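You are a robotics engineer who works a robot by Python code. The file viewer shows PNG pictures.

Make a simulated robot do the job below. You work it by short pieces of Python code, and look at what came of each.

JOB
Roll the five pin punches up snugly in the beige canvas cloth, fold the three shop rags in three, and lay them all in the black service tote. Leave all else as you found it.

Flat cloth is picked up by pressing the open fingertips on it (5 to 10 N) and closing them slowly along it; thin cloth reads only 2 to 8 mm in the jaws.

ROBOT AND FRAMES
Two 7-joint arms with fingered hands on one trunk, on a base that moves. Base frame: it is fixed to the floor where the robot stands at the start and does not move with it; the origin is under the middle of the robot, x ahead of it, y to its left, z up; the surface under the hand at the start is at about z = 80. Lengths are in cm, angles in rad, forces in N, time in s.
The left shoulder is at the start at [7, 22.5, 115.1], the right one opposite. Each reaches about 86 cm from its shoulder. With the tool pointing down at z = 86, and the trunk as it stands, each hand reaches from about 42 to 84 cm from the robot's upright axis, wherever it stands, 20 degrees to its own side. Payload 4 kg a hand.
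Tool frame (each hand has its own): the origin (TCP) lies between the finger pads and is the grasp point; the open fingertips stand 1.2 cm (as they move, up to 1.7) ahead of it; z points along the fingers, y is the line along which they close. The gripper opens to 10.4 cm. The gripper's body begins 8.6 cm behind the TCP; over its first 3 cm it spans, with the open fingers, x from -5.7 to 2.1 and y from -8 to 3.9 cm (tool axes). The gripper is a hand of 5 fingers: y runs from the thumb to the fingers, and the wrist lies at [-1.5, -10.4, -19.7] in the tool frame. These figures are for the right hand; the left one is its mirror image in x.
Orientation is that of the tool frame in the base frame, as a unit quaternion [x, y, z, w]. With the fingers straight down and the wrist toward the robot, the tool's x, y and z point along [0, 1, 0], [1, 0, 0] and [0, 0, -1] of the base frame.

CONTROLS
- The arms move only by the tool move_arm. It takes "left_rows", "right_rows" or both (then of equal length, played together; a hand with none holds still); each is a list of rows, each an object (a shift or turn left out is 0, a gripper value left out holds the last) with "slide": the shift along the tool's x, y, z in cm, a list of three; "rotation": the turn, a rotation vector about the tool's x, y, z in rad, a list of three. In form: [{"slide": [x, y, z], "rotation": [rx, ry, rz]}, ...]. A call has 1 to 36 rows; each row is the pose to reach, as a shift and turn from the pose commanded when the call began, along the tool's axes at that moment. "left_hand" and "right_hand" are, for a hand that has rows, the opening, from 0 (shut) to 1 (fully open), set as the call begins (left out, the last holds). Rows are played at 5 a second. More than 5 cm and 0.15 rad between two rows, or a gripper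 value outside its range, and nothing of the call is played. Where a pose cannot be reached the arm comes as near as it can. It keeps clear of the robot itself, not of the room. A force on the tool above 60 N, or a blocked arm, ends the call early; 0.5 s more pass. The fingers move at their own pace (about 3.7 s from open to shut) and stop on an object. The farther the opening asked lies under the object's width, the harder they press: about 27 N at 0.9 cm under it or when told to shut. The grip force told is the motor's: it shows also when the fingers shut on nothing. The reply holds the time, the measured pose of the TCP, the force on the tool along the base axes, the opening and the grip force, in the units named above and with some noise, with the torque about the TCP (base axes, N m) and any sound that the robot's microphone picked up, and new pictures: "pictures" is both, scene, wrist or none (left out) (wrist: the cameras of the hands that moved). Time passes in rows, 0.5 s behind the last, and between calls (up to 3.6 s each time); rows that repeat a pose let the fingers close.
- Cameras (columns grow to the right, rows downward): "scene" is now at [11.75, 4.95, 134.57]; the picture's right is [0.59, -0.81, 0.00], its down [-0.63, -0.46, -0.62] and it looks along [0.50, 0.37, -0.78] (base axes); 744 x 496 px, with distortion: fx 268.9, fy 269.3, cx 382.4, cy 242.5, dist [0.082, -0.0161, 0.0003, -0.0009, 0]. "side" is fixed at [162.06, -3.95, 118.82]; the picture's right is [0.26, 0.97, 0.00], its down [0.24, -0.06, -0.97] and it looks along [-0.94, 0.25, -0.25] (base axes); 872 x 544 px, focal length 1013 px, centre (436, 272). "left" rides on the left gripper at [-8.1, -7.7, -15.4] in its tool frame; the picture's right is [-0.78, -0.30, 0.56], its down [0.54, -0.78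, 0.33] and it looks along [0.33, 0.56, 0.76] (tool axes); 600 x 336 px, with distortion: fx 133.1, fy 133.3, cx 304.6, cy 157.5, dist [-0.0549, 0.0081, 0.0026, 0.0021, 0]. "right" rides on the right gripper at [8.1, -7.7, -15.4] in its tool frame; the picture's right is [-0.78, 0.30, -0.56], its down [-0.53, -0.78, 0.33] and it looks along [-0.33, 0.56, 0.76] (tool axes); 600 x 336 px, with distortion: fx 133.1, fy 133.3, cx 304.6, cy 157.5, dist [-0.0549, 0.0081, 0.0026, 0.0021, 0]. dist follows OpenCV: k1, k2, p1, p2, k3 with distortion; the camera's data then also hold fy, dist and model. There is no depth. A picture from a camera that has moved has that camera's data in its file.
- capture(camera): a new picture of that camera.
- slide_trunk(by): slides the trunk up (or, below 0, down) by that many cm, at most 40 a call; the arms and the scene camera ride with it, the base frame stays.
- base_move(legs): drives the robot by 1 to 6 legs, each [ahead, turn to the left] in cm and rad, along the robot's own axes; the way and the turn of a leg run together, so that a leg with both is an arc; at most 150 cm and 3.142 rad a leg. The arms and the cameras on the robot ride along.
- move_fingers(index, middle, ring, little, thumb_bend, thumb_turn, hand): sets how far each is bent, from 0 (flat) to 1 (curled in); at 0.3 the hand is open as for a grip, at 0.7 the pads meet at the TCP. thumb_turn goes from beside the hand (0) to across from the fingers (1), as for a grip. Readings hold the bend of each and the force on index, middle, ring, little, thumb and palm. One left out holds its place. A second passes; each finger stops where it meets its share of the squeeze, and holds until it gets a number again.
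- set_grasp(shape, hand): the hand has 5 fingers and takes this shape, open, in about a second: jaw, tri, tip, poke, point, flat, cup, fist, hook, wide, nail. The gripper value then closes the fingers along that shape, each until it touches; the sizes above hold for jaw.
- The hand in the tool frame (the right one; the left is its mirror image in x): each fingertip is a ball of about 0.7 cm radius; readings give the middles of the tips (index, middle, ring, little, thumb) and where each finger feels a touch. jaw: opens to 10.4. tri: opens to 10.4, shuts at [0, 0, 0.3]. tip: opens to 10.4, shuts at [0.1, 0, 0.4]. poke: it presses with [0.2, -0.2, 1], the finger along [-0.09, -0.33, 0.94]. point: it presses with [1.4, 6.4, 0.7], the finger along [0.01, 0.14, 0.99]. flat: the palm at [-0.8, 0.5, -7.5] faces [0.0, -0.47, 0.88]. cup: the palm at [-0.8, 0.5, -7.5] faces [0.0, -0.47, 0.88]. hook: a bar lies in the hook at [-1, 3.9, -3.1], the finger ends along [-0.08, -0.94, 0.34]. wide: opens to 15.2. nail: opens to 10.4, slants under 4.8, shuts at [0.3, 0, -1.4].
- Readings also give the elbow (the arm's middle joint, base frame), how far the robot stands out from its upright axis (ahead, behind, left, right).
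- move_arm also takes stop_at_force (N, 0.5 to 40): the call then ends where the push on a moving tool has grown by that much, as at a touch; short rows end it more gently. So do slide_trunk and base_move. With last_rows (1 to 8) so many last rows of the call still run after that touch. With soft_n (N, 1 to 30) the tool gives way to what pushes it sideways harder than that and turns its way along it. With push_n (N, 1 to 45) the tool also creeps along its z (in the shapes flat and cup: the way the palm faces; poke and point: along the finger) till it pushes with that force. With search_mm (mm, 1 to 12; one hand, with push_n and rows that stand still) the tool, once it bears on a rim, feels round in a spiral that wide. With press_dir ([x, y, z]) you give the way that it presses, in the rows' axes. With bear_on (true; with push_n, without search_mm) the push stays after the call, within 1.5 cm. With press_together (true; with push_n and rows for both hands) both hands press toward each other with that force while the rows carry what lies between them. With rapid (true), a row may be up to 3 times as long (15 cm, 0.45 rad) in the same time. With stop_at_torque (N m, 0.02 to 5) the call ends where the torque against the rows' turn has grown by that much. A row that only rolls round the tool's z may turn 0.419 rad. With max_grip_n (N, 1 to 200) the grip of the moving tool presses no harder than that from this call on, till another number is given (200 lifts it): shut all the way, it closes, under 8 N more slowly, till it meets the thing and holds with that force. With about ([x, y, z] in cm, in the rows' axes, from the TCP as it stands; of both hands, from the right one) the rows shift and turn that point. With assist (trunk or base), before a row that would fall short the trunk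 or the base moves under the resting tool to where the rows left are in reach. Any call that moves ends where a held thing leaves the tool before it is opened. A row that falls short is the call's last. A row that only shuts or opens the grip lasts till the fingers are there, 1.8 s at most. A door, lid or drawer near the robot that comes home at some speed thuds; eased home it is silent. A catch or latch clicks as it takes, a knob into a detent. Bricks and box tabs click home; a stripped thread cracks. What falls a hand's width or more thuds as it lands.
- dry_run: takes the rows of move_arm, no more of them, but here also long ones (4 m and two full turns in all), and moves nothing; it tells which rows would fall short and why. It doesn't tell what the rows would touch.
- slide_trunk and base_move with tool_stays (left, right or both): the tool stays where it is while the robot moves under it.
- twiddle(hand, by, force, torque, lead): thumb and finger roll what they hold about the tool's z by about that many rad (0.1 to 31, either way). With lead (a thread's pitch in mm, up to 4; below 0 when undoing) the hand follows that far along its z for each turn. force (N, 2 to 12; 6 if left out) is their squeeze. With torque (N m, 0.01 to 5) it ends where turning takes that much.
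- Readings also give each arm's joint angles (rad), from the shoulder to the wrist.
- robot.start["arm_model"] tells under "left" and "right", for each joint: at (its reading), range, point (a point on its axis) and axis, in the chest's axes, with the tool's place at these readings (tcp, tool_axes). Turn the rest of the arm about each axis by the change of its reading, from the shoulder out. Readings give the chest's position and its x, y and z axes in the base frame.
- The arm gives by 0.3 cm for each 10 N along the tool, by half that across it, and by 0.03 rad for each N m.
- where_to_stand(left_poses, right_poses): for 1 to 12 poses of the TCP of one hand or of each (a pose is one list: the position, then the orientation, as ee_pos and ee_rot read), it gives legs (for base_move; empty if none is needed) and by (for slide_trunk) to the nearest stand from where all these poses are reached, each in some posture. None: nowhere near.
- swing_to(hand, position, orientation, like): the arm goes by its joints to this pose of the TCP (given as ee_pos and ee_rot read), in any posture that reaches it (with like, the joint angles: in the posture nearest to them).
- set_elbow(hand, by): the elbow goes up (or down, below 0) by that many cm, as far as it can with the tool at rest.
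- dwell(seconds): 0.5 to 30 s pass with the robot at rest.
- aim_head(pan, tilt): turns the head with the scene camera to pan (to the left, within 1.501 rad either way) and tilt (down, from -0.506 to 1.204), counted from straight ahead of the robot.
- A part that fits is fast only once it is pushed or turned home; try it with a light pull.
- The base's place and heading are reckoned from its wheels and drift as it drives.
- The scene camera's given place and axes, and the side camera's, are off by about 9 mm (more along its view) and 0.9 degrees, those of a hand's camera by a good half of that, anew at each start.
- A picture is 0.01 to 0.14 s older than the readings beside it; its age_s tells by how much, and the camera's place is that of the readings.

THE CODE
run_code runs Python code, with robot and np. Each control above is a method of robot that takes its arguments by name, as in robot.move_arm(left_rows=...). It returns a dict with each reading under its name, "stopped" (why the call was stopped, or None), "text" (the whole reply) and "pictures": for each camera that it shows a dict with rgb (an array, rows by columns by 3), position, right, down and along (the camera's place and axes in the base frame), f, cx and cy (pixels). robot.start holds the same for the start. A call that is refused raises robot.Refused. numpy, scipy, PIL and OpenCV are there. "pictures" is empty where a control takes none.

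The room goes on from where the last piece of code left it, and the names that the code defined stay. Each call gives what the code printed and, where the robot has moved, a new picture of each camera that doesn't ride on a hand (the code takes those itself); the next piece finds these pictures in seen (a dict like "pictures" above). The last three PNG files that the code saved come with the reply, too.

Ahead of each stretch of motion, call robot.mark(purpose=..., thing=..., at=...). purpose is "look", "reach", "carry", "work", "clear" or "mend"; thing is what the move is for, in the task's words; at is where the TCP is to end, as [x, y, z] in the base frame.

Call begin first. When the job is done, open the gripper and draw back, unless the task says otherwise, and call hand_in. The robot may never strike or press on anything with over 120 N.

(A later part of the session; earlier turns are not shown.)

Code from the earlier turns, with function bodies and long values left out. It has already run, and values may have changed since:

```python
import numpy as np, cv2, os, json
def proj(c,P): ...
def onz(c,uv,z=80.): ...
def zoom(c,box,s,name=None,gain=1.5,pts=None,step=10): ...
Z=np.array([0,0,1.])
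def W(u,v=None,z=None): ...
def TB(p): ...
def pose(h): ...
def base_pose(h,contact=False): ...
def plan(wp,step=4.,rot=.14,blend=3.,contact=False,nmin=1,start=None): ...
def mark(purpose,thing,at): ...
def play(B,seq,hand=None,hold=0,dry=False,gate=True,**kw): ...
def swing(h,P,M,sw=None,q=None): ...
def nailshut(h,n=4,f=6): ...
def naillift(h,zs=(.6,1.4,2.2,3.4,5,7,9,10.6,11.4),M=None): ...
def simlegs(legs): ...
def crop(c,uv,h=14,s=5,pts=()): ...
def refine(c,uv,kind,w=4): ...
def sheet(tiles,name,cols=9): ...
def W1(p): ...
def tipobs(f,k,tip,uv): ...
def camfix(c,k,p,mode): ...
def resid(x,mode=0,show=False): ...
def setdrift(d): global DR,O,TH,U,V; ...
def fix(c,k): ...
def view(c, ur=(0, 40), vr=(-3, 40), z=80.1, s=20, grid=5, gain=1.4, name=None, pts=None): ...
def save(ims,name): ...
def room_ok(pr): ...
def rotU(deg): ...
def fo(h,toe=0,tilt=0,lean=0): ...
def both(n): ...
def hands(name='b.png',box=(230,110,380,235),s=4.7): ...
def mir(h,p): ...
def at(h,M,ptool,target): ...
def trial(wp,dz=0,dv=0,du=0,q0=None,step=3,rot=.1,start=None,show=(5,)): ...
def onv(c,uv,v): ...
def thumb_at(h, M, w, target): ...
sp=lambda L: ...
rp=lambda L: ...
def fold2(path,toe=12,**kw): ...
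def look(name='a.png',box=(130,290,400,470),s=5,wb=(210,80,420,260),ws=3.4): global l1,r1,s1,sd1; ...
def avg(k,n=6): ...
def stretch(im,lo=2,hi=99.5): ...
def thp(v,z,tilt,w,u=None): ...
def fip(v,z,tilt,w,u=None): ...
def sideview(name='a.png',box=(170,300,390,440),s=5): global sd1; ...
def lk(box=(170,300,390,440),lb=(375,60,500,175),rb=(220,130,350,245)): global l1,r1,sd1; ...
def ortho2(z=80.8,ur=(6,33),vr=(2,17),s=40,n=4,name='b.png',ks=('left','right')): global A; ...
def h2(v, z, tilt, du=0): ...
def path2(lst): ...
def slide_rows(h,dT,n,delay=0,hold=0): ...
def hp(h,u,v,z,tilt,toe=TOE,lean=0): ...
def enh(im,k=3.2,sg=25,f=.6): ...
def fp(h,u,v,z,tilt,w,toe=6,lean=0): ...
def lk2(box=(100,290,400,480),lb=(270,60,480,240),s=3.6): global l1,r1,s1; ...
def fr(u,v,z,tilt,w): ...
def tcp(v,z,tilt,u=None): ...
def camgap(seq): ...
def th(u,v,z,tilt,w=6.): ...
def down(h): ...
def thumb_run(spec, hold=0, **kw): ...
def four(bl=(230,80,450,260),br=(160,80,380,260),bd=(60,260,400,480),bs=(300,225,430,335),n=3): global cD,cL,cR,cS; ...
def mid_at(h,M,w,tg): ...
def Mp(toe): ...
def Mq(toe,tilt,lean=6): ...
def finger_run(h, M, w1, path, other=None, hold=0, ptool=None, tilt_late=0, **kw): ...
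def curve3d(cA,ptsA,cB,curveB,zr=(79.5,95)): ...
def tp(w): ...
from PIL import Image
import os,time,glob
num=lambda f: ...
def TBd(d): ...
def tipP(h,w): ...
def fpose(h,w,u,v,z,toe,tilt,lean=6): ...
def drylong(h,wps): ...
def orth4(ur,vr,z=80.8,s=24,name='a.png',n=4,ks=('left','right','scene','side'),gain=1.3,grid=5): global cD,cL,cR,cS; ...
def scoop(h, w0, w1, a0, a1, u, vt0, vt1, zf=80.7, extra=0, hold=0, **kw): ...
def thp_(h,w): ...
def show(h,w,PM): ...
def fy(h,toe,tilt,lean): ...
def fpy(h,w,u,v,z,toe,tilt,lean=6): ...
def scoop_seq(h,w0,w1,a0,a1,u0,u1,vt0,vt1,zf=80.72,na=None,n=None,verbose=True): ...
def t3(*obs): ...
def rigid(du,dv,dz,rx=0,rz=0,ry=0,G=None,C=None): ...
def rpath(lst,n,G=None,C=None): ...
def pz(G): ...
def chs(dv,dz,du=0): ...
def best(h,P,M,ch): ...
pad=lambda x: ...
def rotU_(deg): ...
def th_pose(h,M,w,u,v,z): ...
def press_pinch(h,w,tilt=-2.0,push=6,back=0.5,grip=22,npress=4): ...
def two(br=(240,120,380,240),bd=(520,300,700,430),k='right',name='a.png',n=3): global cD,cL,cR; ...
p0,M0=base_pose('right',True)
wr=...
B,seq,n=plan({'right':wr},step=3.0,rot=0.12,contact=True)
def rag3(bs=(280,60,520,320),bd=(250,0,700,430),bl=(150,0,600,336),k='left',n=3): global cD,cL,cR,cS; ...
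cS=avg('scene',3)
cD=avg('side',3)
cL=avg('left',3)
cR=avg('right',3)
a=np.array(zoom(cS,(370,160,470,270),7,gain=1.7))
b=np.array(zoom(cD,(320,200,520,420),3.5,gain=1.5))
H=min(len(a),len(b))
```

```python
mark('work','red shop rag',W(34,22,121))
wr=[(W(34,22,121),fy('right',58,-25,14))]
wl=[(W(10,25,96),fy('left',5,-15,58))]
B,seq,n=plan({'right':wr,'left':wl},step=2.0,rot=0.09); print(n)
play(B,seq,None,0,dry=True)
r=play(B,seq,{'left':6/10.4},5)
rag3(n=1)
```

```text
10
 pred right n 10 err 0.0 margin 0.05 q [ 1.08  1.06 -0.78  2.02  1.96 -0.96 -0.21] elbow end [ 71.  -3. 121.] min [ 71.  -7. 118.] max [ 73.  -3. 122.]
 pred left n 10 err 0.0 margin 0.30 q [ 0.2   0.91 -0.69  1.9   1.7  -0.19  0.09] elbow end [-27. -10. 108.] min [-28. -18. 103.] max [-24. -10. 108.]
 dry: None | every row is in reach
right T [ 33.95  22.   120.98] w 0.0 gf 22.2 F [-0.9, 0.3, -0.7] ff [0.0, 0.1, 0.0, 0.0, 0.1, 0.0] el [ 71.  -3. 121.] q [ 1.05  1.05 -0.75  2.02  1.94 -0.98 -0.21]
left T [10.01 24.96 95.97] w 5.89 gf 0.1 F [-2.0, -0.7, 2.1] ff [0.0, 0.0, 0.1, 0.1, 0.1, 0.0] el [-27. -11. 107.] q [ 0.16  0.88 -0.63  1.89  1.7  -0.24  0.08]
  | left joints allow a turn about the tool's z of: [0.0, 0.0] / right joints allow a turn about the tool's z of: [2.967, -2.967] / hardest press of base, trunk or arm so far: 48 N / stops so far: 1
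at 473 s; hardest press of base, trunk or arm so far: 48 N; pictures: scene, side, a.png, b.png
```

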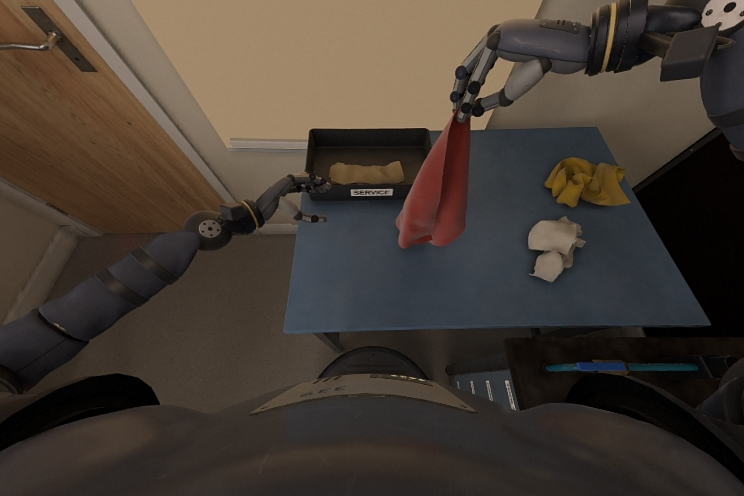

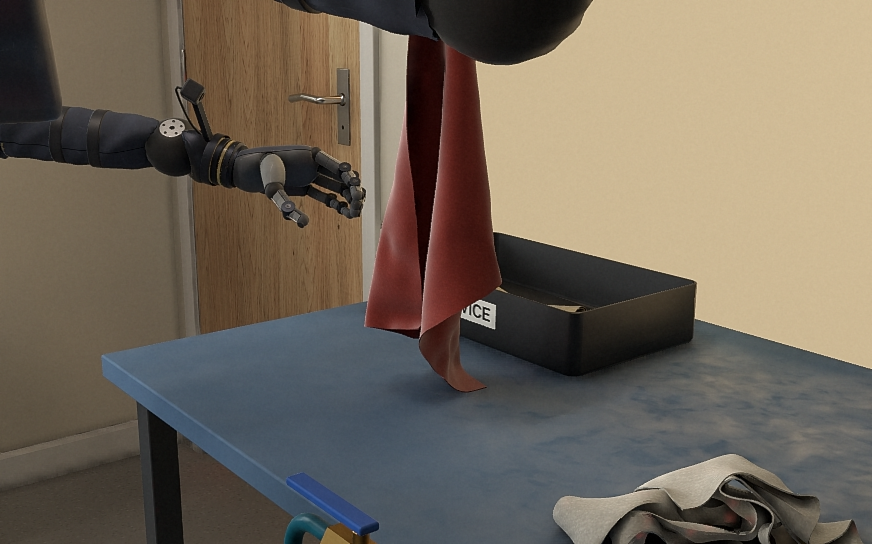

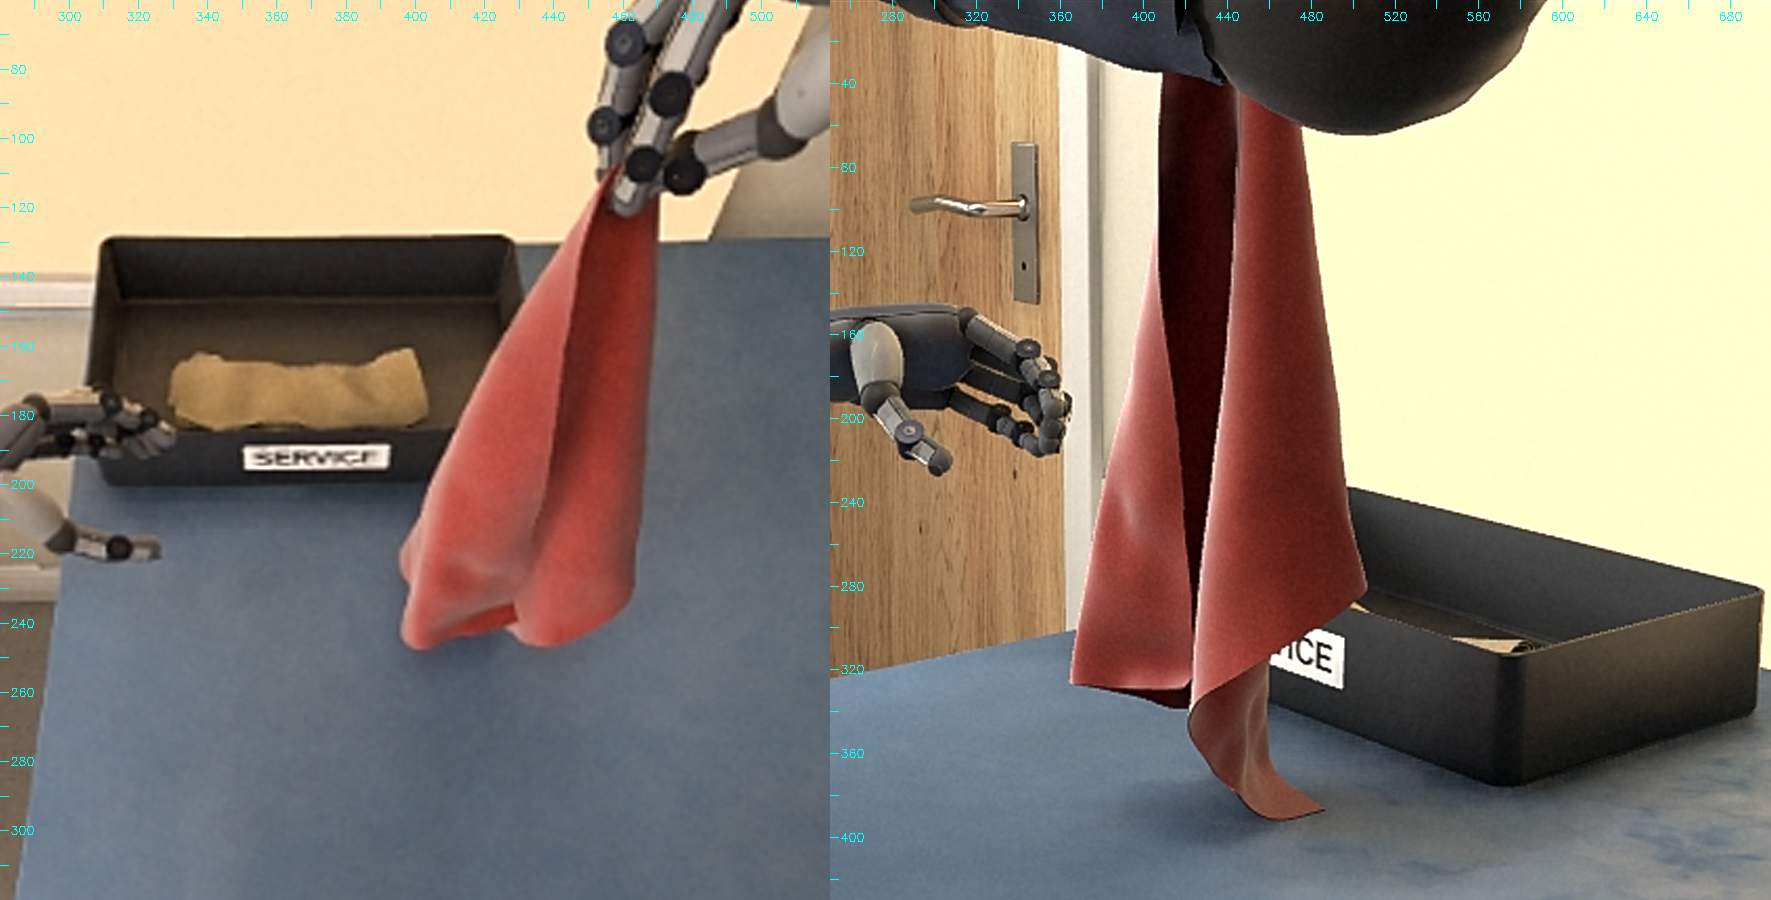

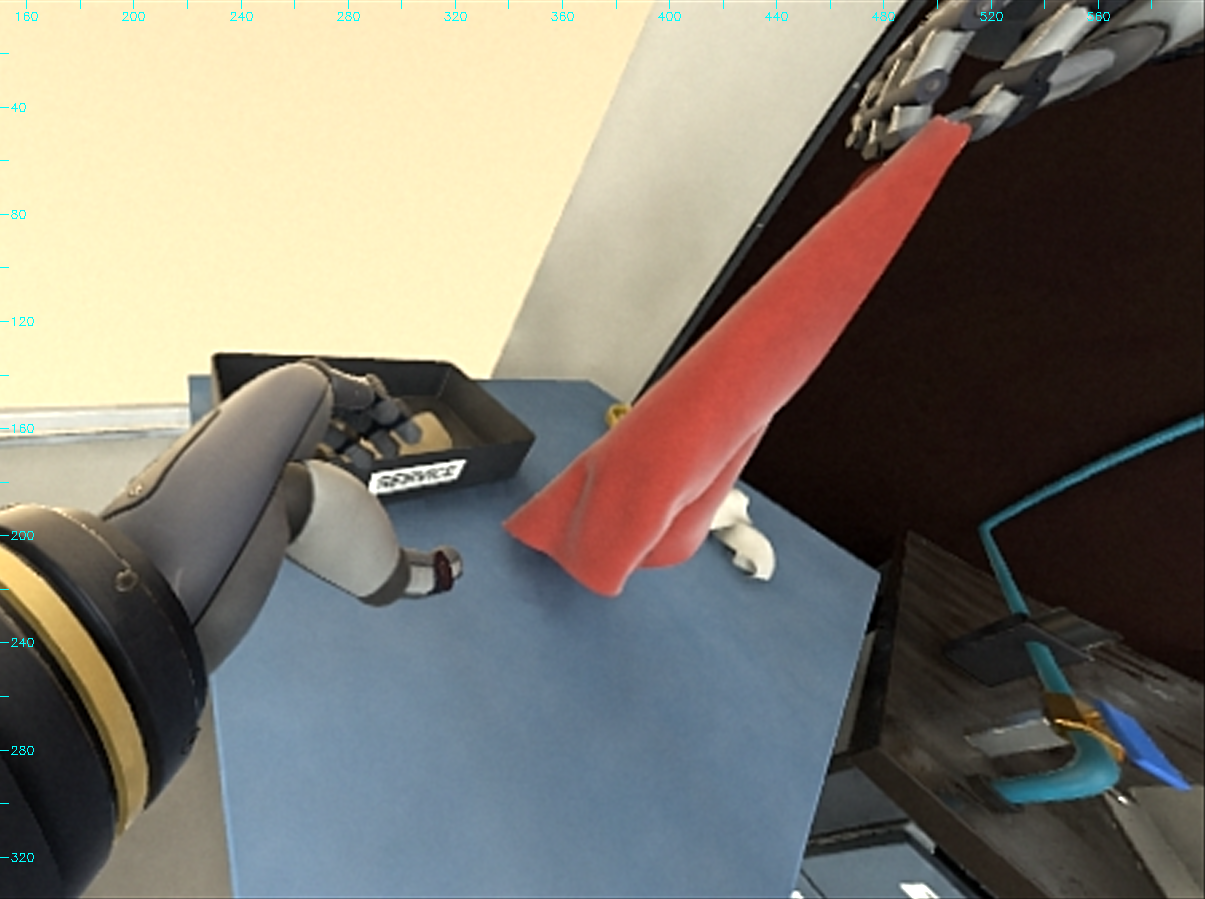

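```python
cS=avg('scene',3); cD=avg('side',3); cL=avg('left',3); cR=avg('right',3)
a=np.array(zoom(cL,(320,130,440,235),6.8,gain=1.4)); b=np.array(zoom(cR,(180,130,380,336),3.5,gain=1.4)); H=min(len(a),len(b))
Image.fromarray(np.hstack([a[:H],b[:H]])).save('a.png')
a=np.array(zoom(cS,(380,150,480,260),7,gain=1.7)); b=np.array(zoom(cD,(340,190,540,410),3.5,gain=1.5)); H=min(len(a),len(b))
Image.fromarray(np.hstack([a[:H],b[:H]])).save('b.png')
Xc=onz(cD,(486,388),80.2); print(TB(Xc),proj(cL,Xc),proj(cR,Xc))
```

```text
[[35.817 27.954 80.2  ]] [[354.358 199.15 ]] [[266.281 265.279]]
at 476 s; hardest press of base, trunk or arm so far: 48 N; pictures: a.png, b.png
```

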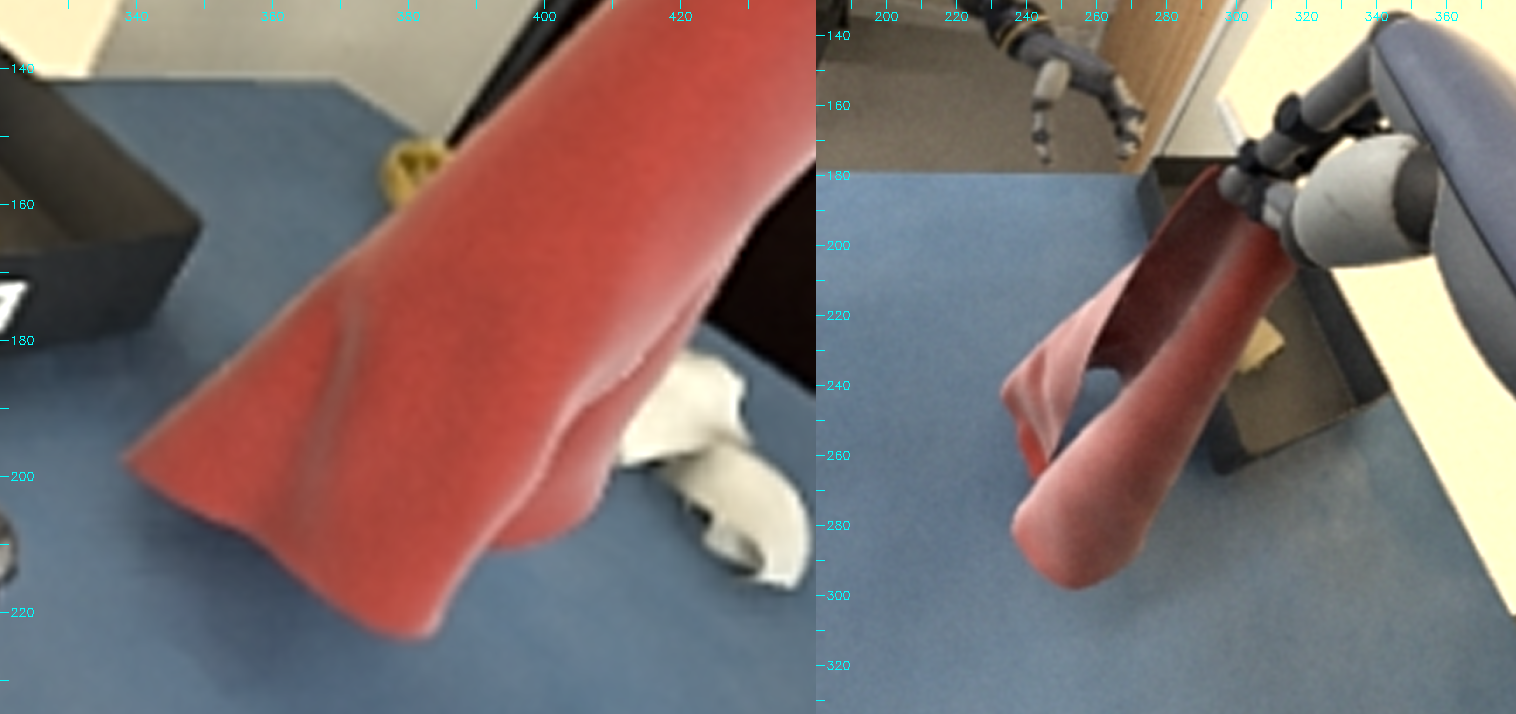

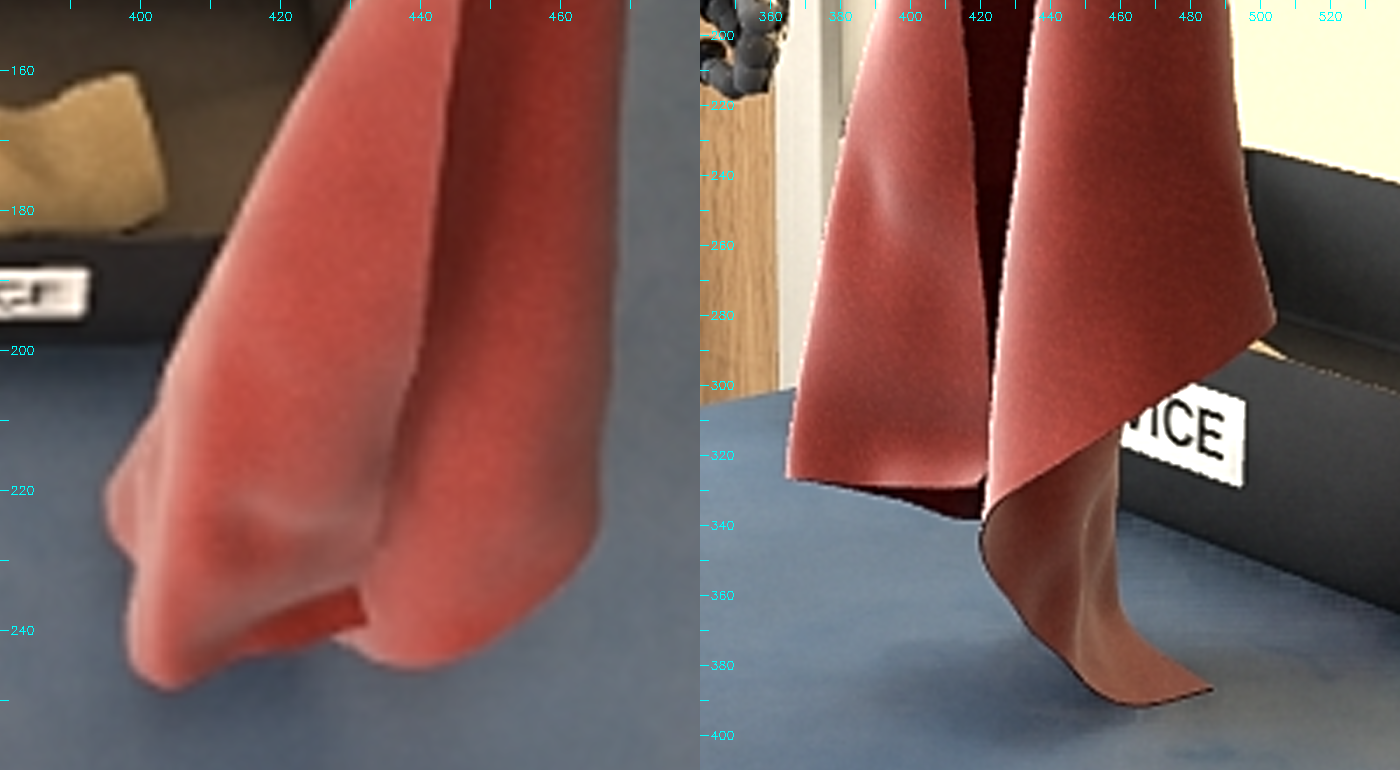

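```python
wr=[(W(35,22,124.5),fy('right',85,-20,6)),(W(35,22,124.5),fy('right',105,-16,0))]
B,seq,n=plan({'right':wr},step=2.0,rot=0.09); print(n)
play(B,seq,None,0,dry=True)
r=play(B,seq,None,3)
time.sleep(0.1)
rag3(n=1,bs=(300,50,540,300))
```

```text
10
 pred right n 10 err 0.0 margin 0.36 q [ 1.31  0.72 -0.77  1.6   2.17 -1.65 -0.83] elbow end [ 64.   7. 123.] min [ 64.  -2. 121.] max [ 71.   7. 123.]
 dry: None | every row is in reach
right T [ 35.04  22.05 124.43] w 0.0 gf 21.8 F [-1.0, -1.2, -1.4] ff [0.1, 0.0, 0.1, 0.1, 0.1, 0.0] el [ 64.   7. 123.] q [ 1.31  0.73 -0.78  1.6   2.17 -1.65 -0.84]
  | right joints allow a turn about the tool's z of: [4.363, -1.92] / hardest press of base, trunk or arm so far: 48 N / stops so far: 1
at 480 s; hardest press of base, trunk or arm so far: 48 N; pictures: scene, side, a.png, b.png
```

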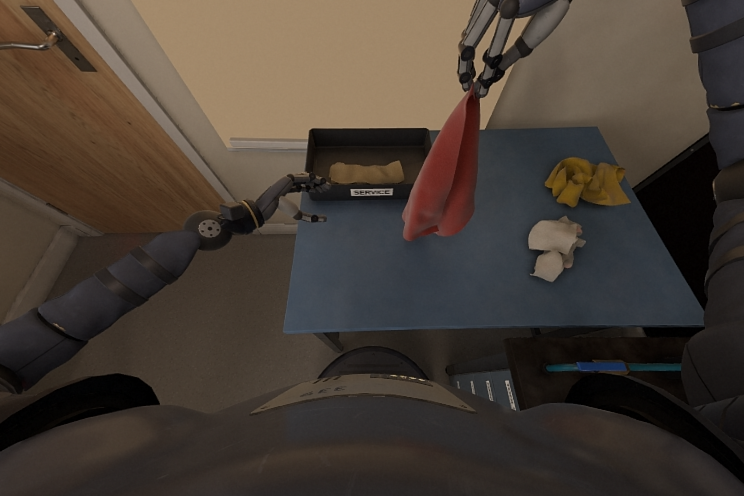

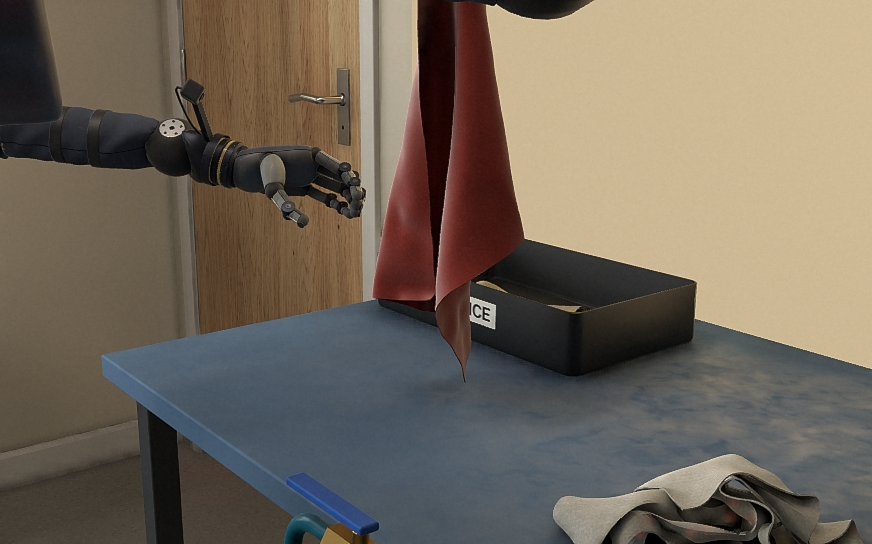

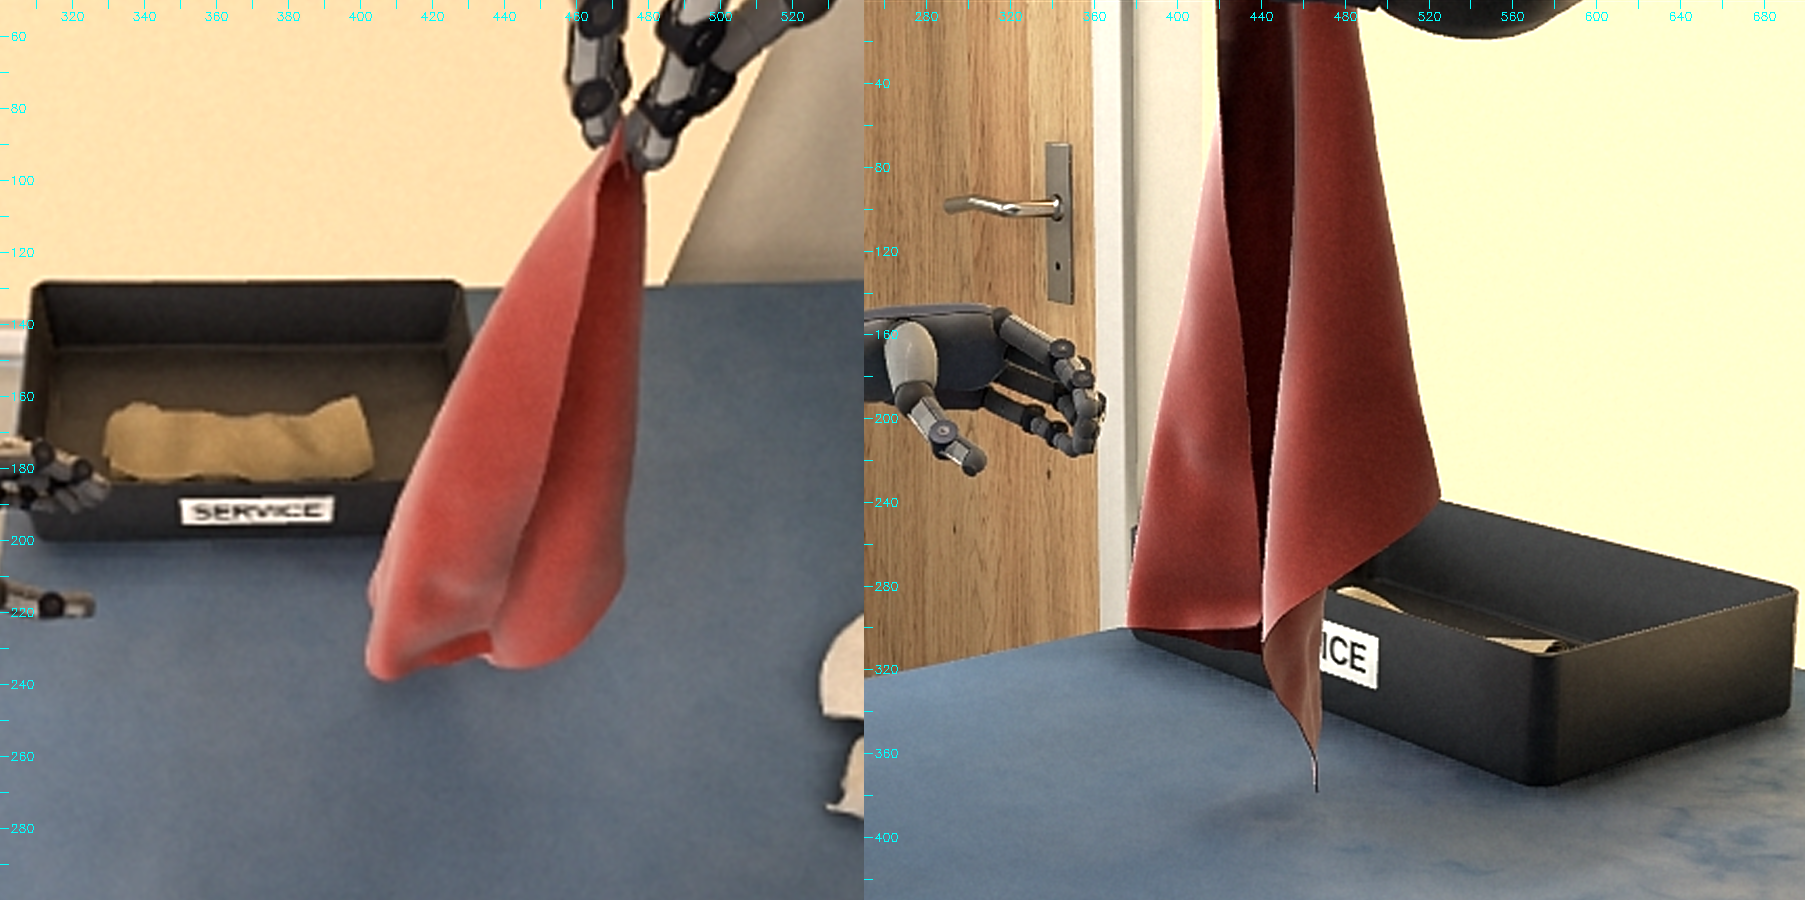

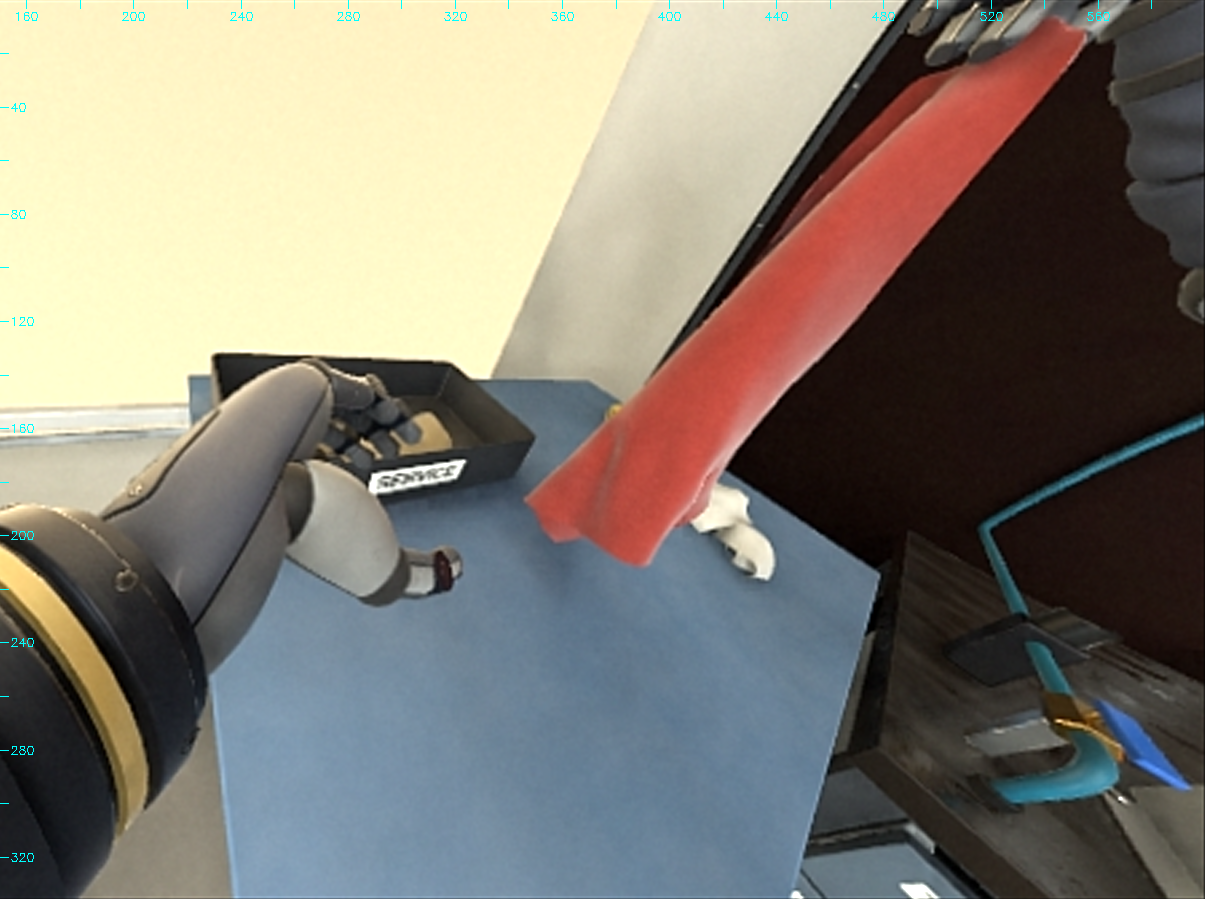

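```python
cS=avg('scene',2); cD=avg('side',2); cL=avg('left',2); cR=avg('right',2)
a=np.array(zoom(cL,(320,120,440,225),6.8,gain=1.4)); b=np.array(zoom(cR,(180,130,380,336),3.5,gain=1.4)); H=min(len(a),len(b))
Image.fromarray(np.hstack([a[:H],b[:H]])).save('a.png')
a=np.array(zoom(cS,(385,140,485,250),7,gain=1.7)); b=np.array(zoom(cD,(350,170,550,390),3.5,gain=1.5)); H=min(len(a),len(b))
Image.fromarray(np.hstack([a[:H],b[:H]])).save('b.png')
print(TB(cR['position']))
```

```text
[ 48.556  17.171 137.504]
at 481 s; hardest press of base, trunk or arm so far: 48 N; pictures: a.png, b.png
```

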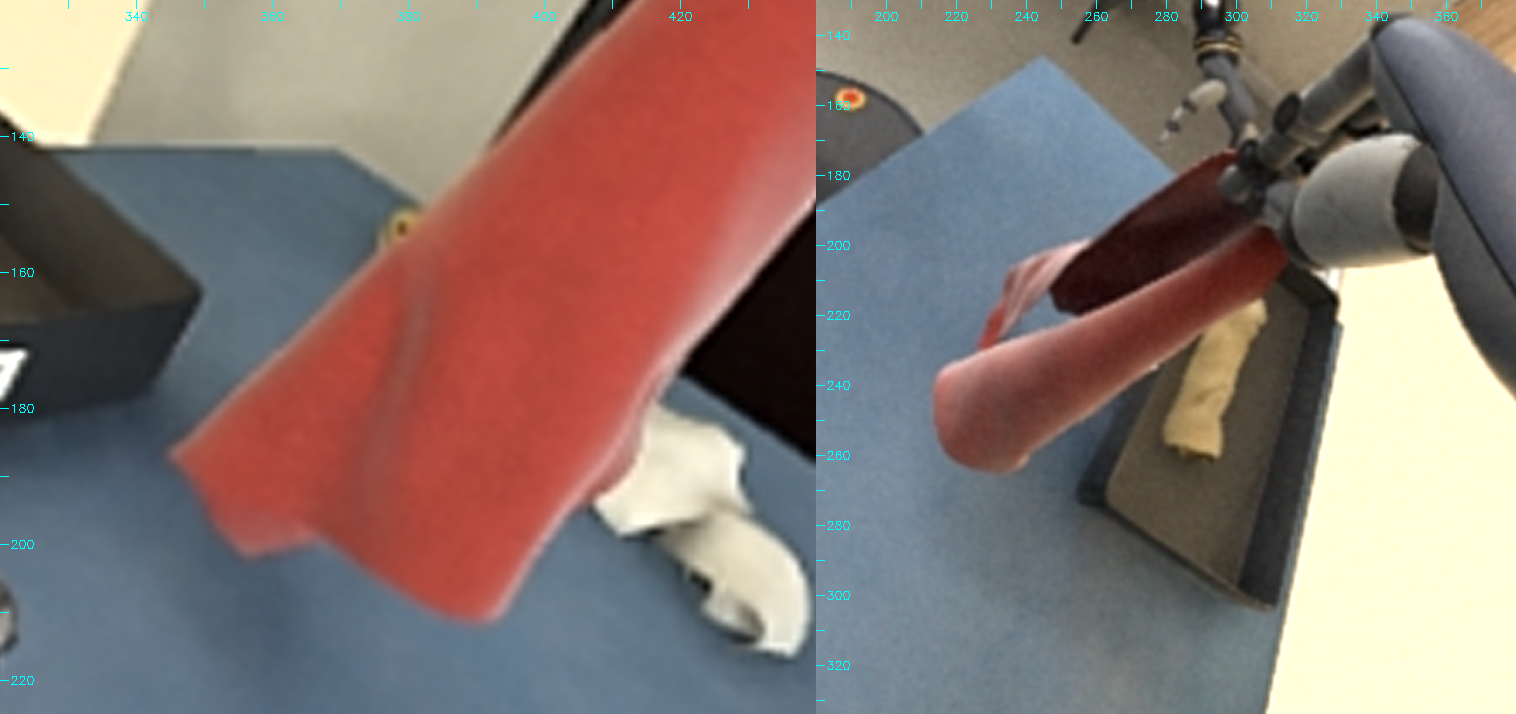

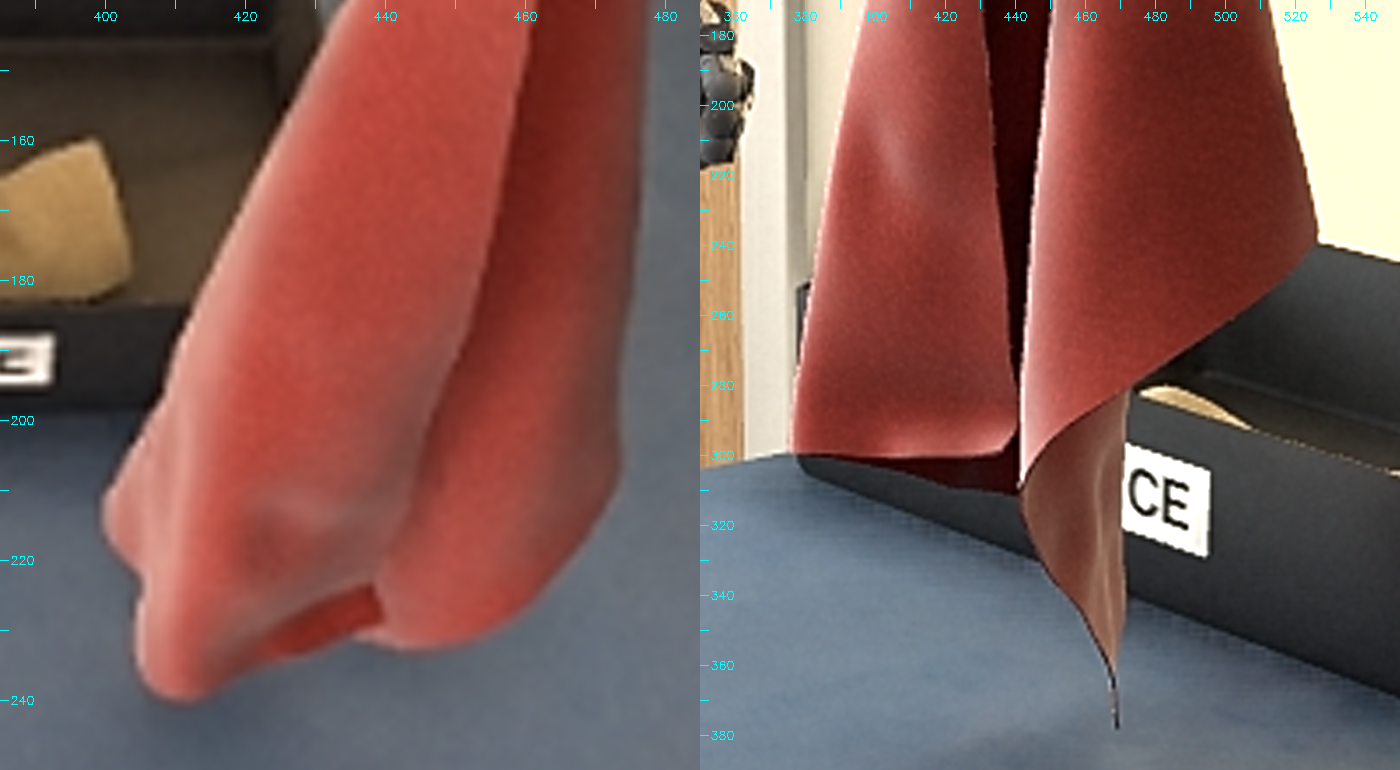

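```python
cR=avg('right',10)
a=np.array(zoom(cR,(265,230,315,275),15,gain=1.9)); b=np.array(view(cR,ur=(18,40),vr=(38,58),z=81.3,s=33.75,gain=1.9)); H=min(len(a),len(b))
Image.fromarray(np.hstack([a[:H],b[:H]])).save('a.png')
for z in (93,94,95,96,97,98):
    X=onz(cD,(526,239),z); print(z,TB(X).round(1),round(float(np.linalg.norm(X-pose('right')[0])),1),np.round(proj(cL,X)),np.round(proj(cS,X)),np.round(proj(cR,X)))
print('B',t3((cS,(439,223)),(cD,(440,295)),(cR,(230,222))))
print('Llobe',t3((cS,(410,240)),(cD,(378,299)),(cL,(391,211))))
print('ridge',t3((cS,(400,213)),(cL,(345,187))))
```

```text
93 [[27.1 41.4 93. ]] 37.8 [[325. 144.]] [[394. 158.]] [[296. 241.]]
94 [[30.4 38.3 94. ]] 34.8 [[340. 146.]] [[408. 164.]] [[288. 245.]]
95 [[33.7 35.2 95. ]] 32.2 [[356. 149.]] [[422. 171.]] [[277. 249.]]
96 [[37. 32. 96.]] 30.2 [[373. 152.]] [[438. 178.]] [[264. 254.]]
97 [[40.3 28.9 97. ]] 28.8 [[389. 155.]] [[454. 185.]] [[249. 260.]]
98 [[43.6 25.8 98. ]] 28.0 [[407. 158.]] [[472. 193.]] [[231. 268.]]
B [36.2 20.4 92.6]
Llobe [30.  18.1 90.3]
ridge [28.6 29.  86.1]
at 481 s; hardest press of base, trunk or arm so far: 48 N; pictures: a.png
```

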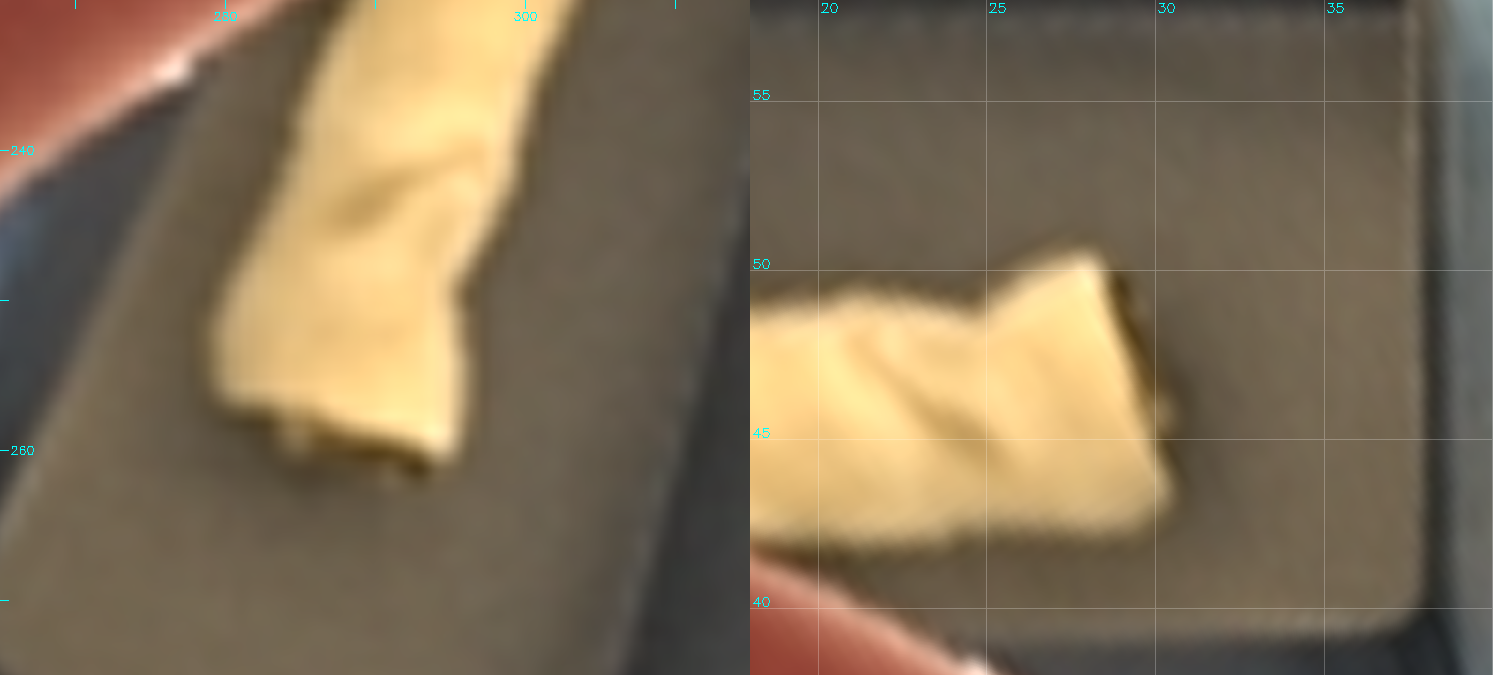

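```python
mark('work','red shop rag',W(15,10,82.5))
wr=[(W(31,28,124),fy('right',70,-22,10)),(W(32.5,20,115),fy('right',55,-24,10)),(W(34.5,11,105),fy('right',52,-16,8)),(W(27,8.5,95),fy('right',52,-8,6)),(W(15,10,82.6),fy('right',50,-6,4))]
wl=[(W(2,24,99),fy('left',5,-10,35)),(W(-4,18,97),fy('left',0,-6,18))]
B,seq,n=plan({'right':wr,'left':wl},step=2.4,rot=0.1,blend=4); print(n,camgap(seq).min())
play(B,seq,None,0,dry=True)
```

```text
30 26.29577833766726
 pred right n 30 err 0.2 margin 0.03 q [ 0.42  0.45 -1.29  1.97  0.24 -0.94  0.52] elbow end [ 56.  -5. 100.] min [ 56. -11. 100.] max [ 75.   7. 123.]
 pred left n 30 err 0.0 margin 0.14 q [-0.23  1.27 -0.21  2.37  0.55 -0.81  1.16] elbow end [-34. -16. 118.] min [-34. -16. 108.] max [-27. -10. 118.]
 dry: right arm near the cabinet | every row is in reach
at 481 s; hardest press of base, trunk or arm so far: 48 N; pictures: scene, side
```

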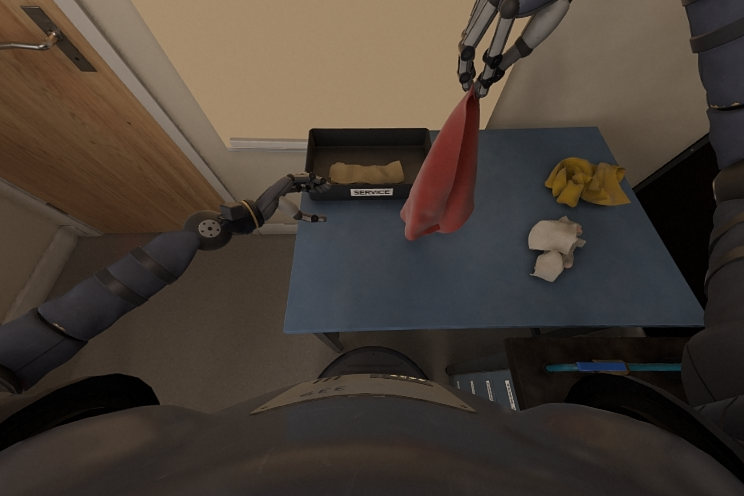

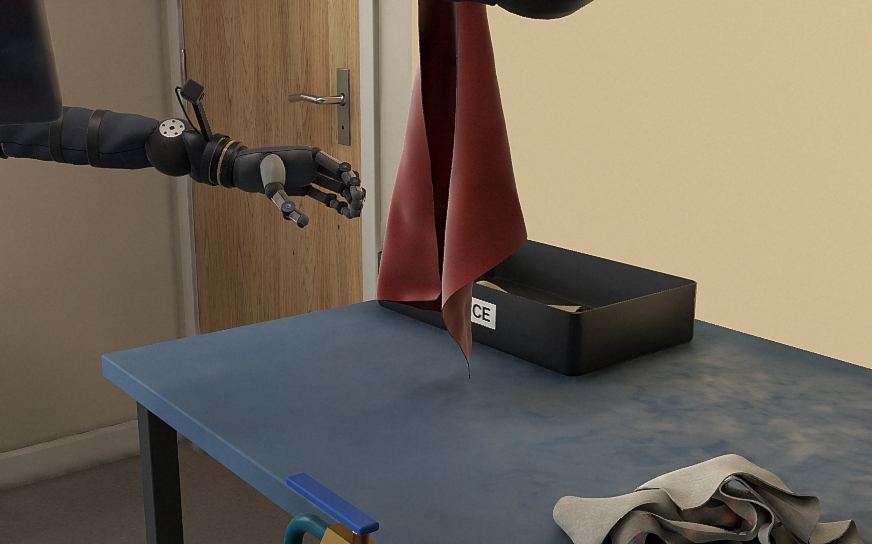

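```python
wr=[(W(31,28,124),fy('right',72,-22,10)),(W(32.5,20,115),fy('right',60,-24,10)),(W(34.5,11,104.5),fy('right',58,-16,10))]
wl=[(W(2,24,99),fy('left',5,-10,35)),(W(-2,20,96),fy('left',0,-6,20))]
B,seq,n=plan({'right':wr,'left':wl},step=2.4,rot=0.1,blend=3); print(n,camgap(seq).min())
r=play(B,seq,{'left':4.5/10.4},1)
rag3(n=1,bs=(300,130,560,340),bd=(250,80,720,480))
```

```text
18 43.18903281455924
right T [ 34.47  10.92 104.56] w 0.0 gf 21.8 F [-0.2, -0.2, 1.0] ff [0.0, 0.0, 0.0, 0.1, 0.0, 0.1] el [ 75. -12. 121.] q [ 0.67  1.33 -0.92  2.4   1.55 -0.64 -0.15]
left T [-2.02 19.98 96.01] w 4.52 gf 0.2 F [0.2, -0.1, 2.2] ff [0.0, 0.0, 0.1, 0.0, 0.0, 0.0] el [-32. -14. 114.] q [-0.04  1.15 -0.36  2.3   0.56 -0.86  1.09]
  | left joints allow a turn about the tool's z of: [0.524, -1.92] / right joints allow a turn about the tool's z of: [0.349, -3.491] / hardest press of base, trunk or arm so far: 48 N / stops so far: 1
at 486 s; hardest press of base, trunk or arm so far: 48 N; pictures: scene, side, b.png
```

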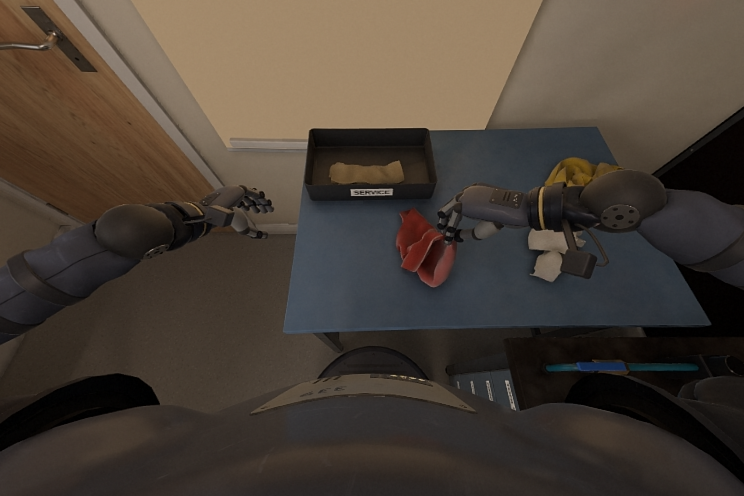

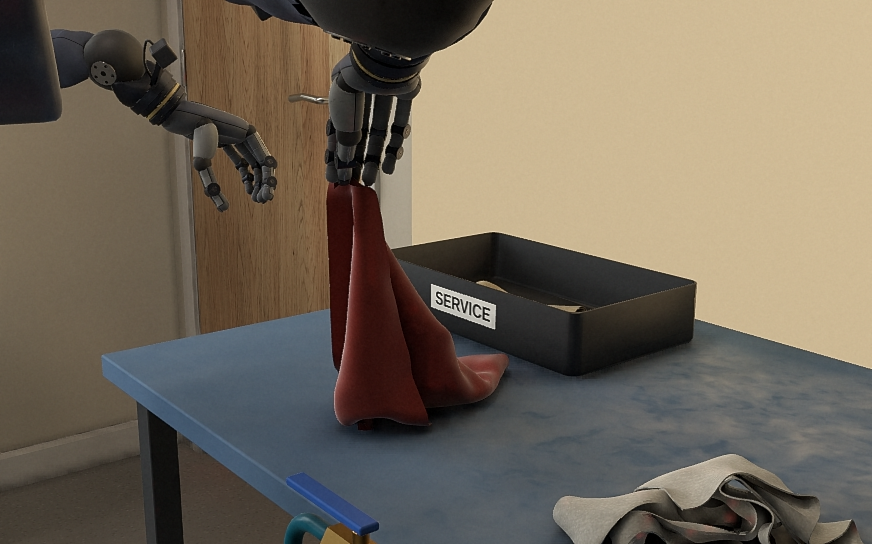

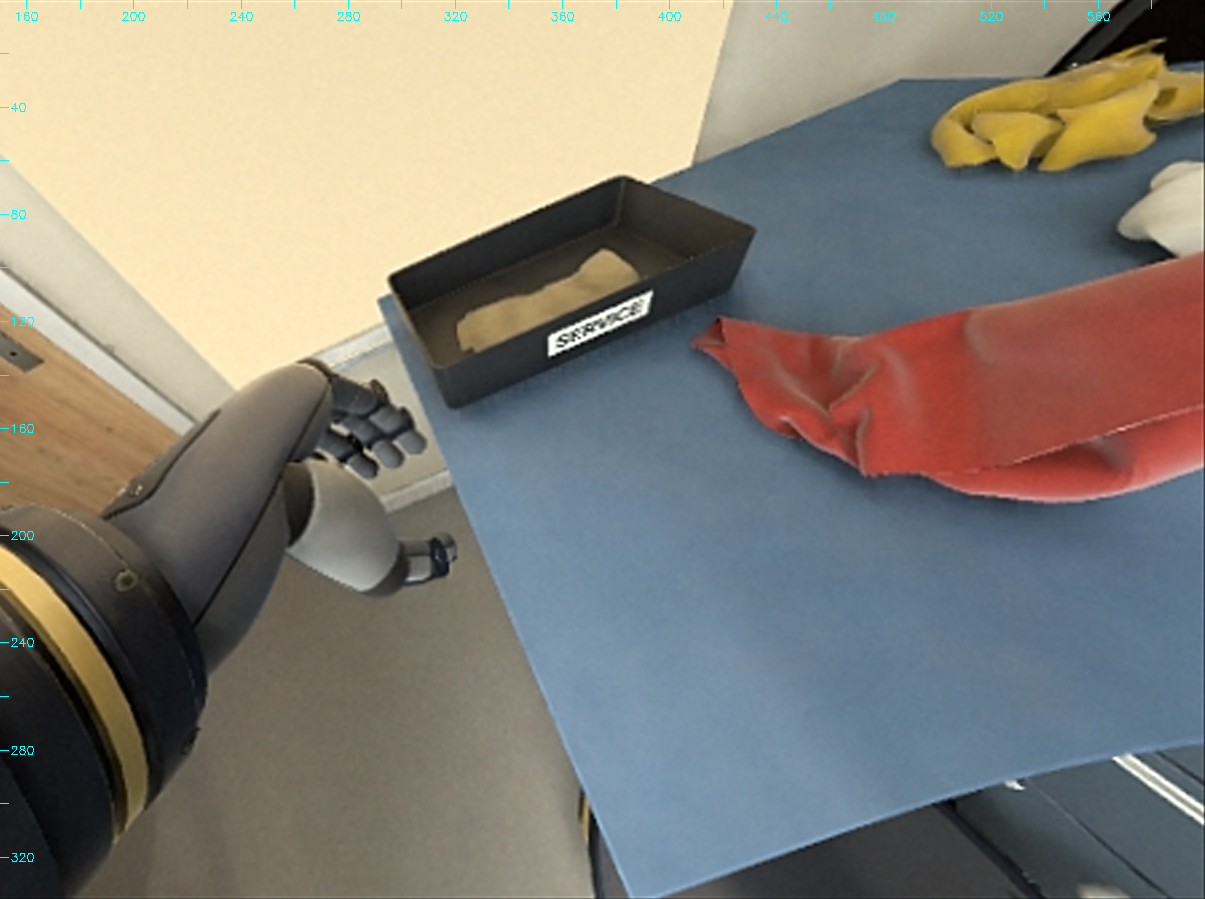

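```python
def trio(items,H=620,name='a.png',n=2,gain=1.5):
    global cS,cD,cL,cR
    ims=[]
    for k,box in items:
        c_=avg(k,n); globals()[{'scene':'cS','side':'cD','left':'cL','right':'cR'}[k]]=c_
        ims.append(np.array(zoom(c_,box,H/(box[3]-box[1]),gain=gain*(1.15 if k=='scene' else 1),step=10 if box[2]-box[0]<260 else 20)))
    h_=min(len(i) for i in ims); im=np.hstack([i[:h_] for i in ims]); Image.fromarray(im).save(name); print(im.shape)
trio([('scene',(380,195,480,300)),('side',(310,290,530,450))],name='a.png')
trio([('right',(190,130,380,336)),('left',(400,95,600,205))],H=520,name='b.png')
```

```text
(620, 1442, 3)
(520, 1424, 3)
at 486 s; hardest press of base, trunk or arm so far: 48 N; pictures: a.png, b.png
```

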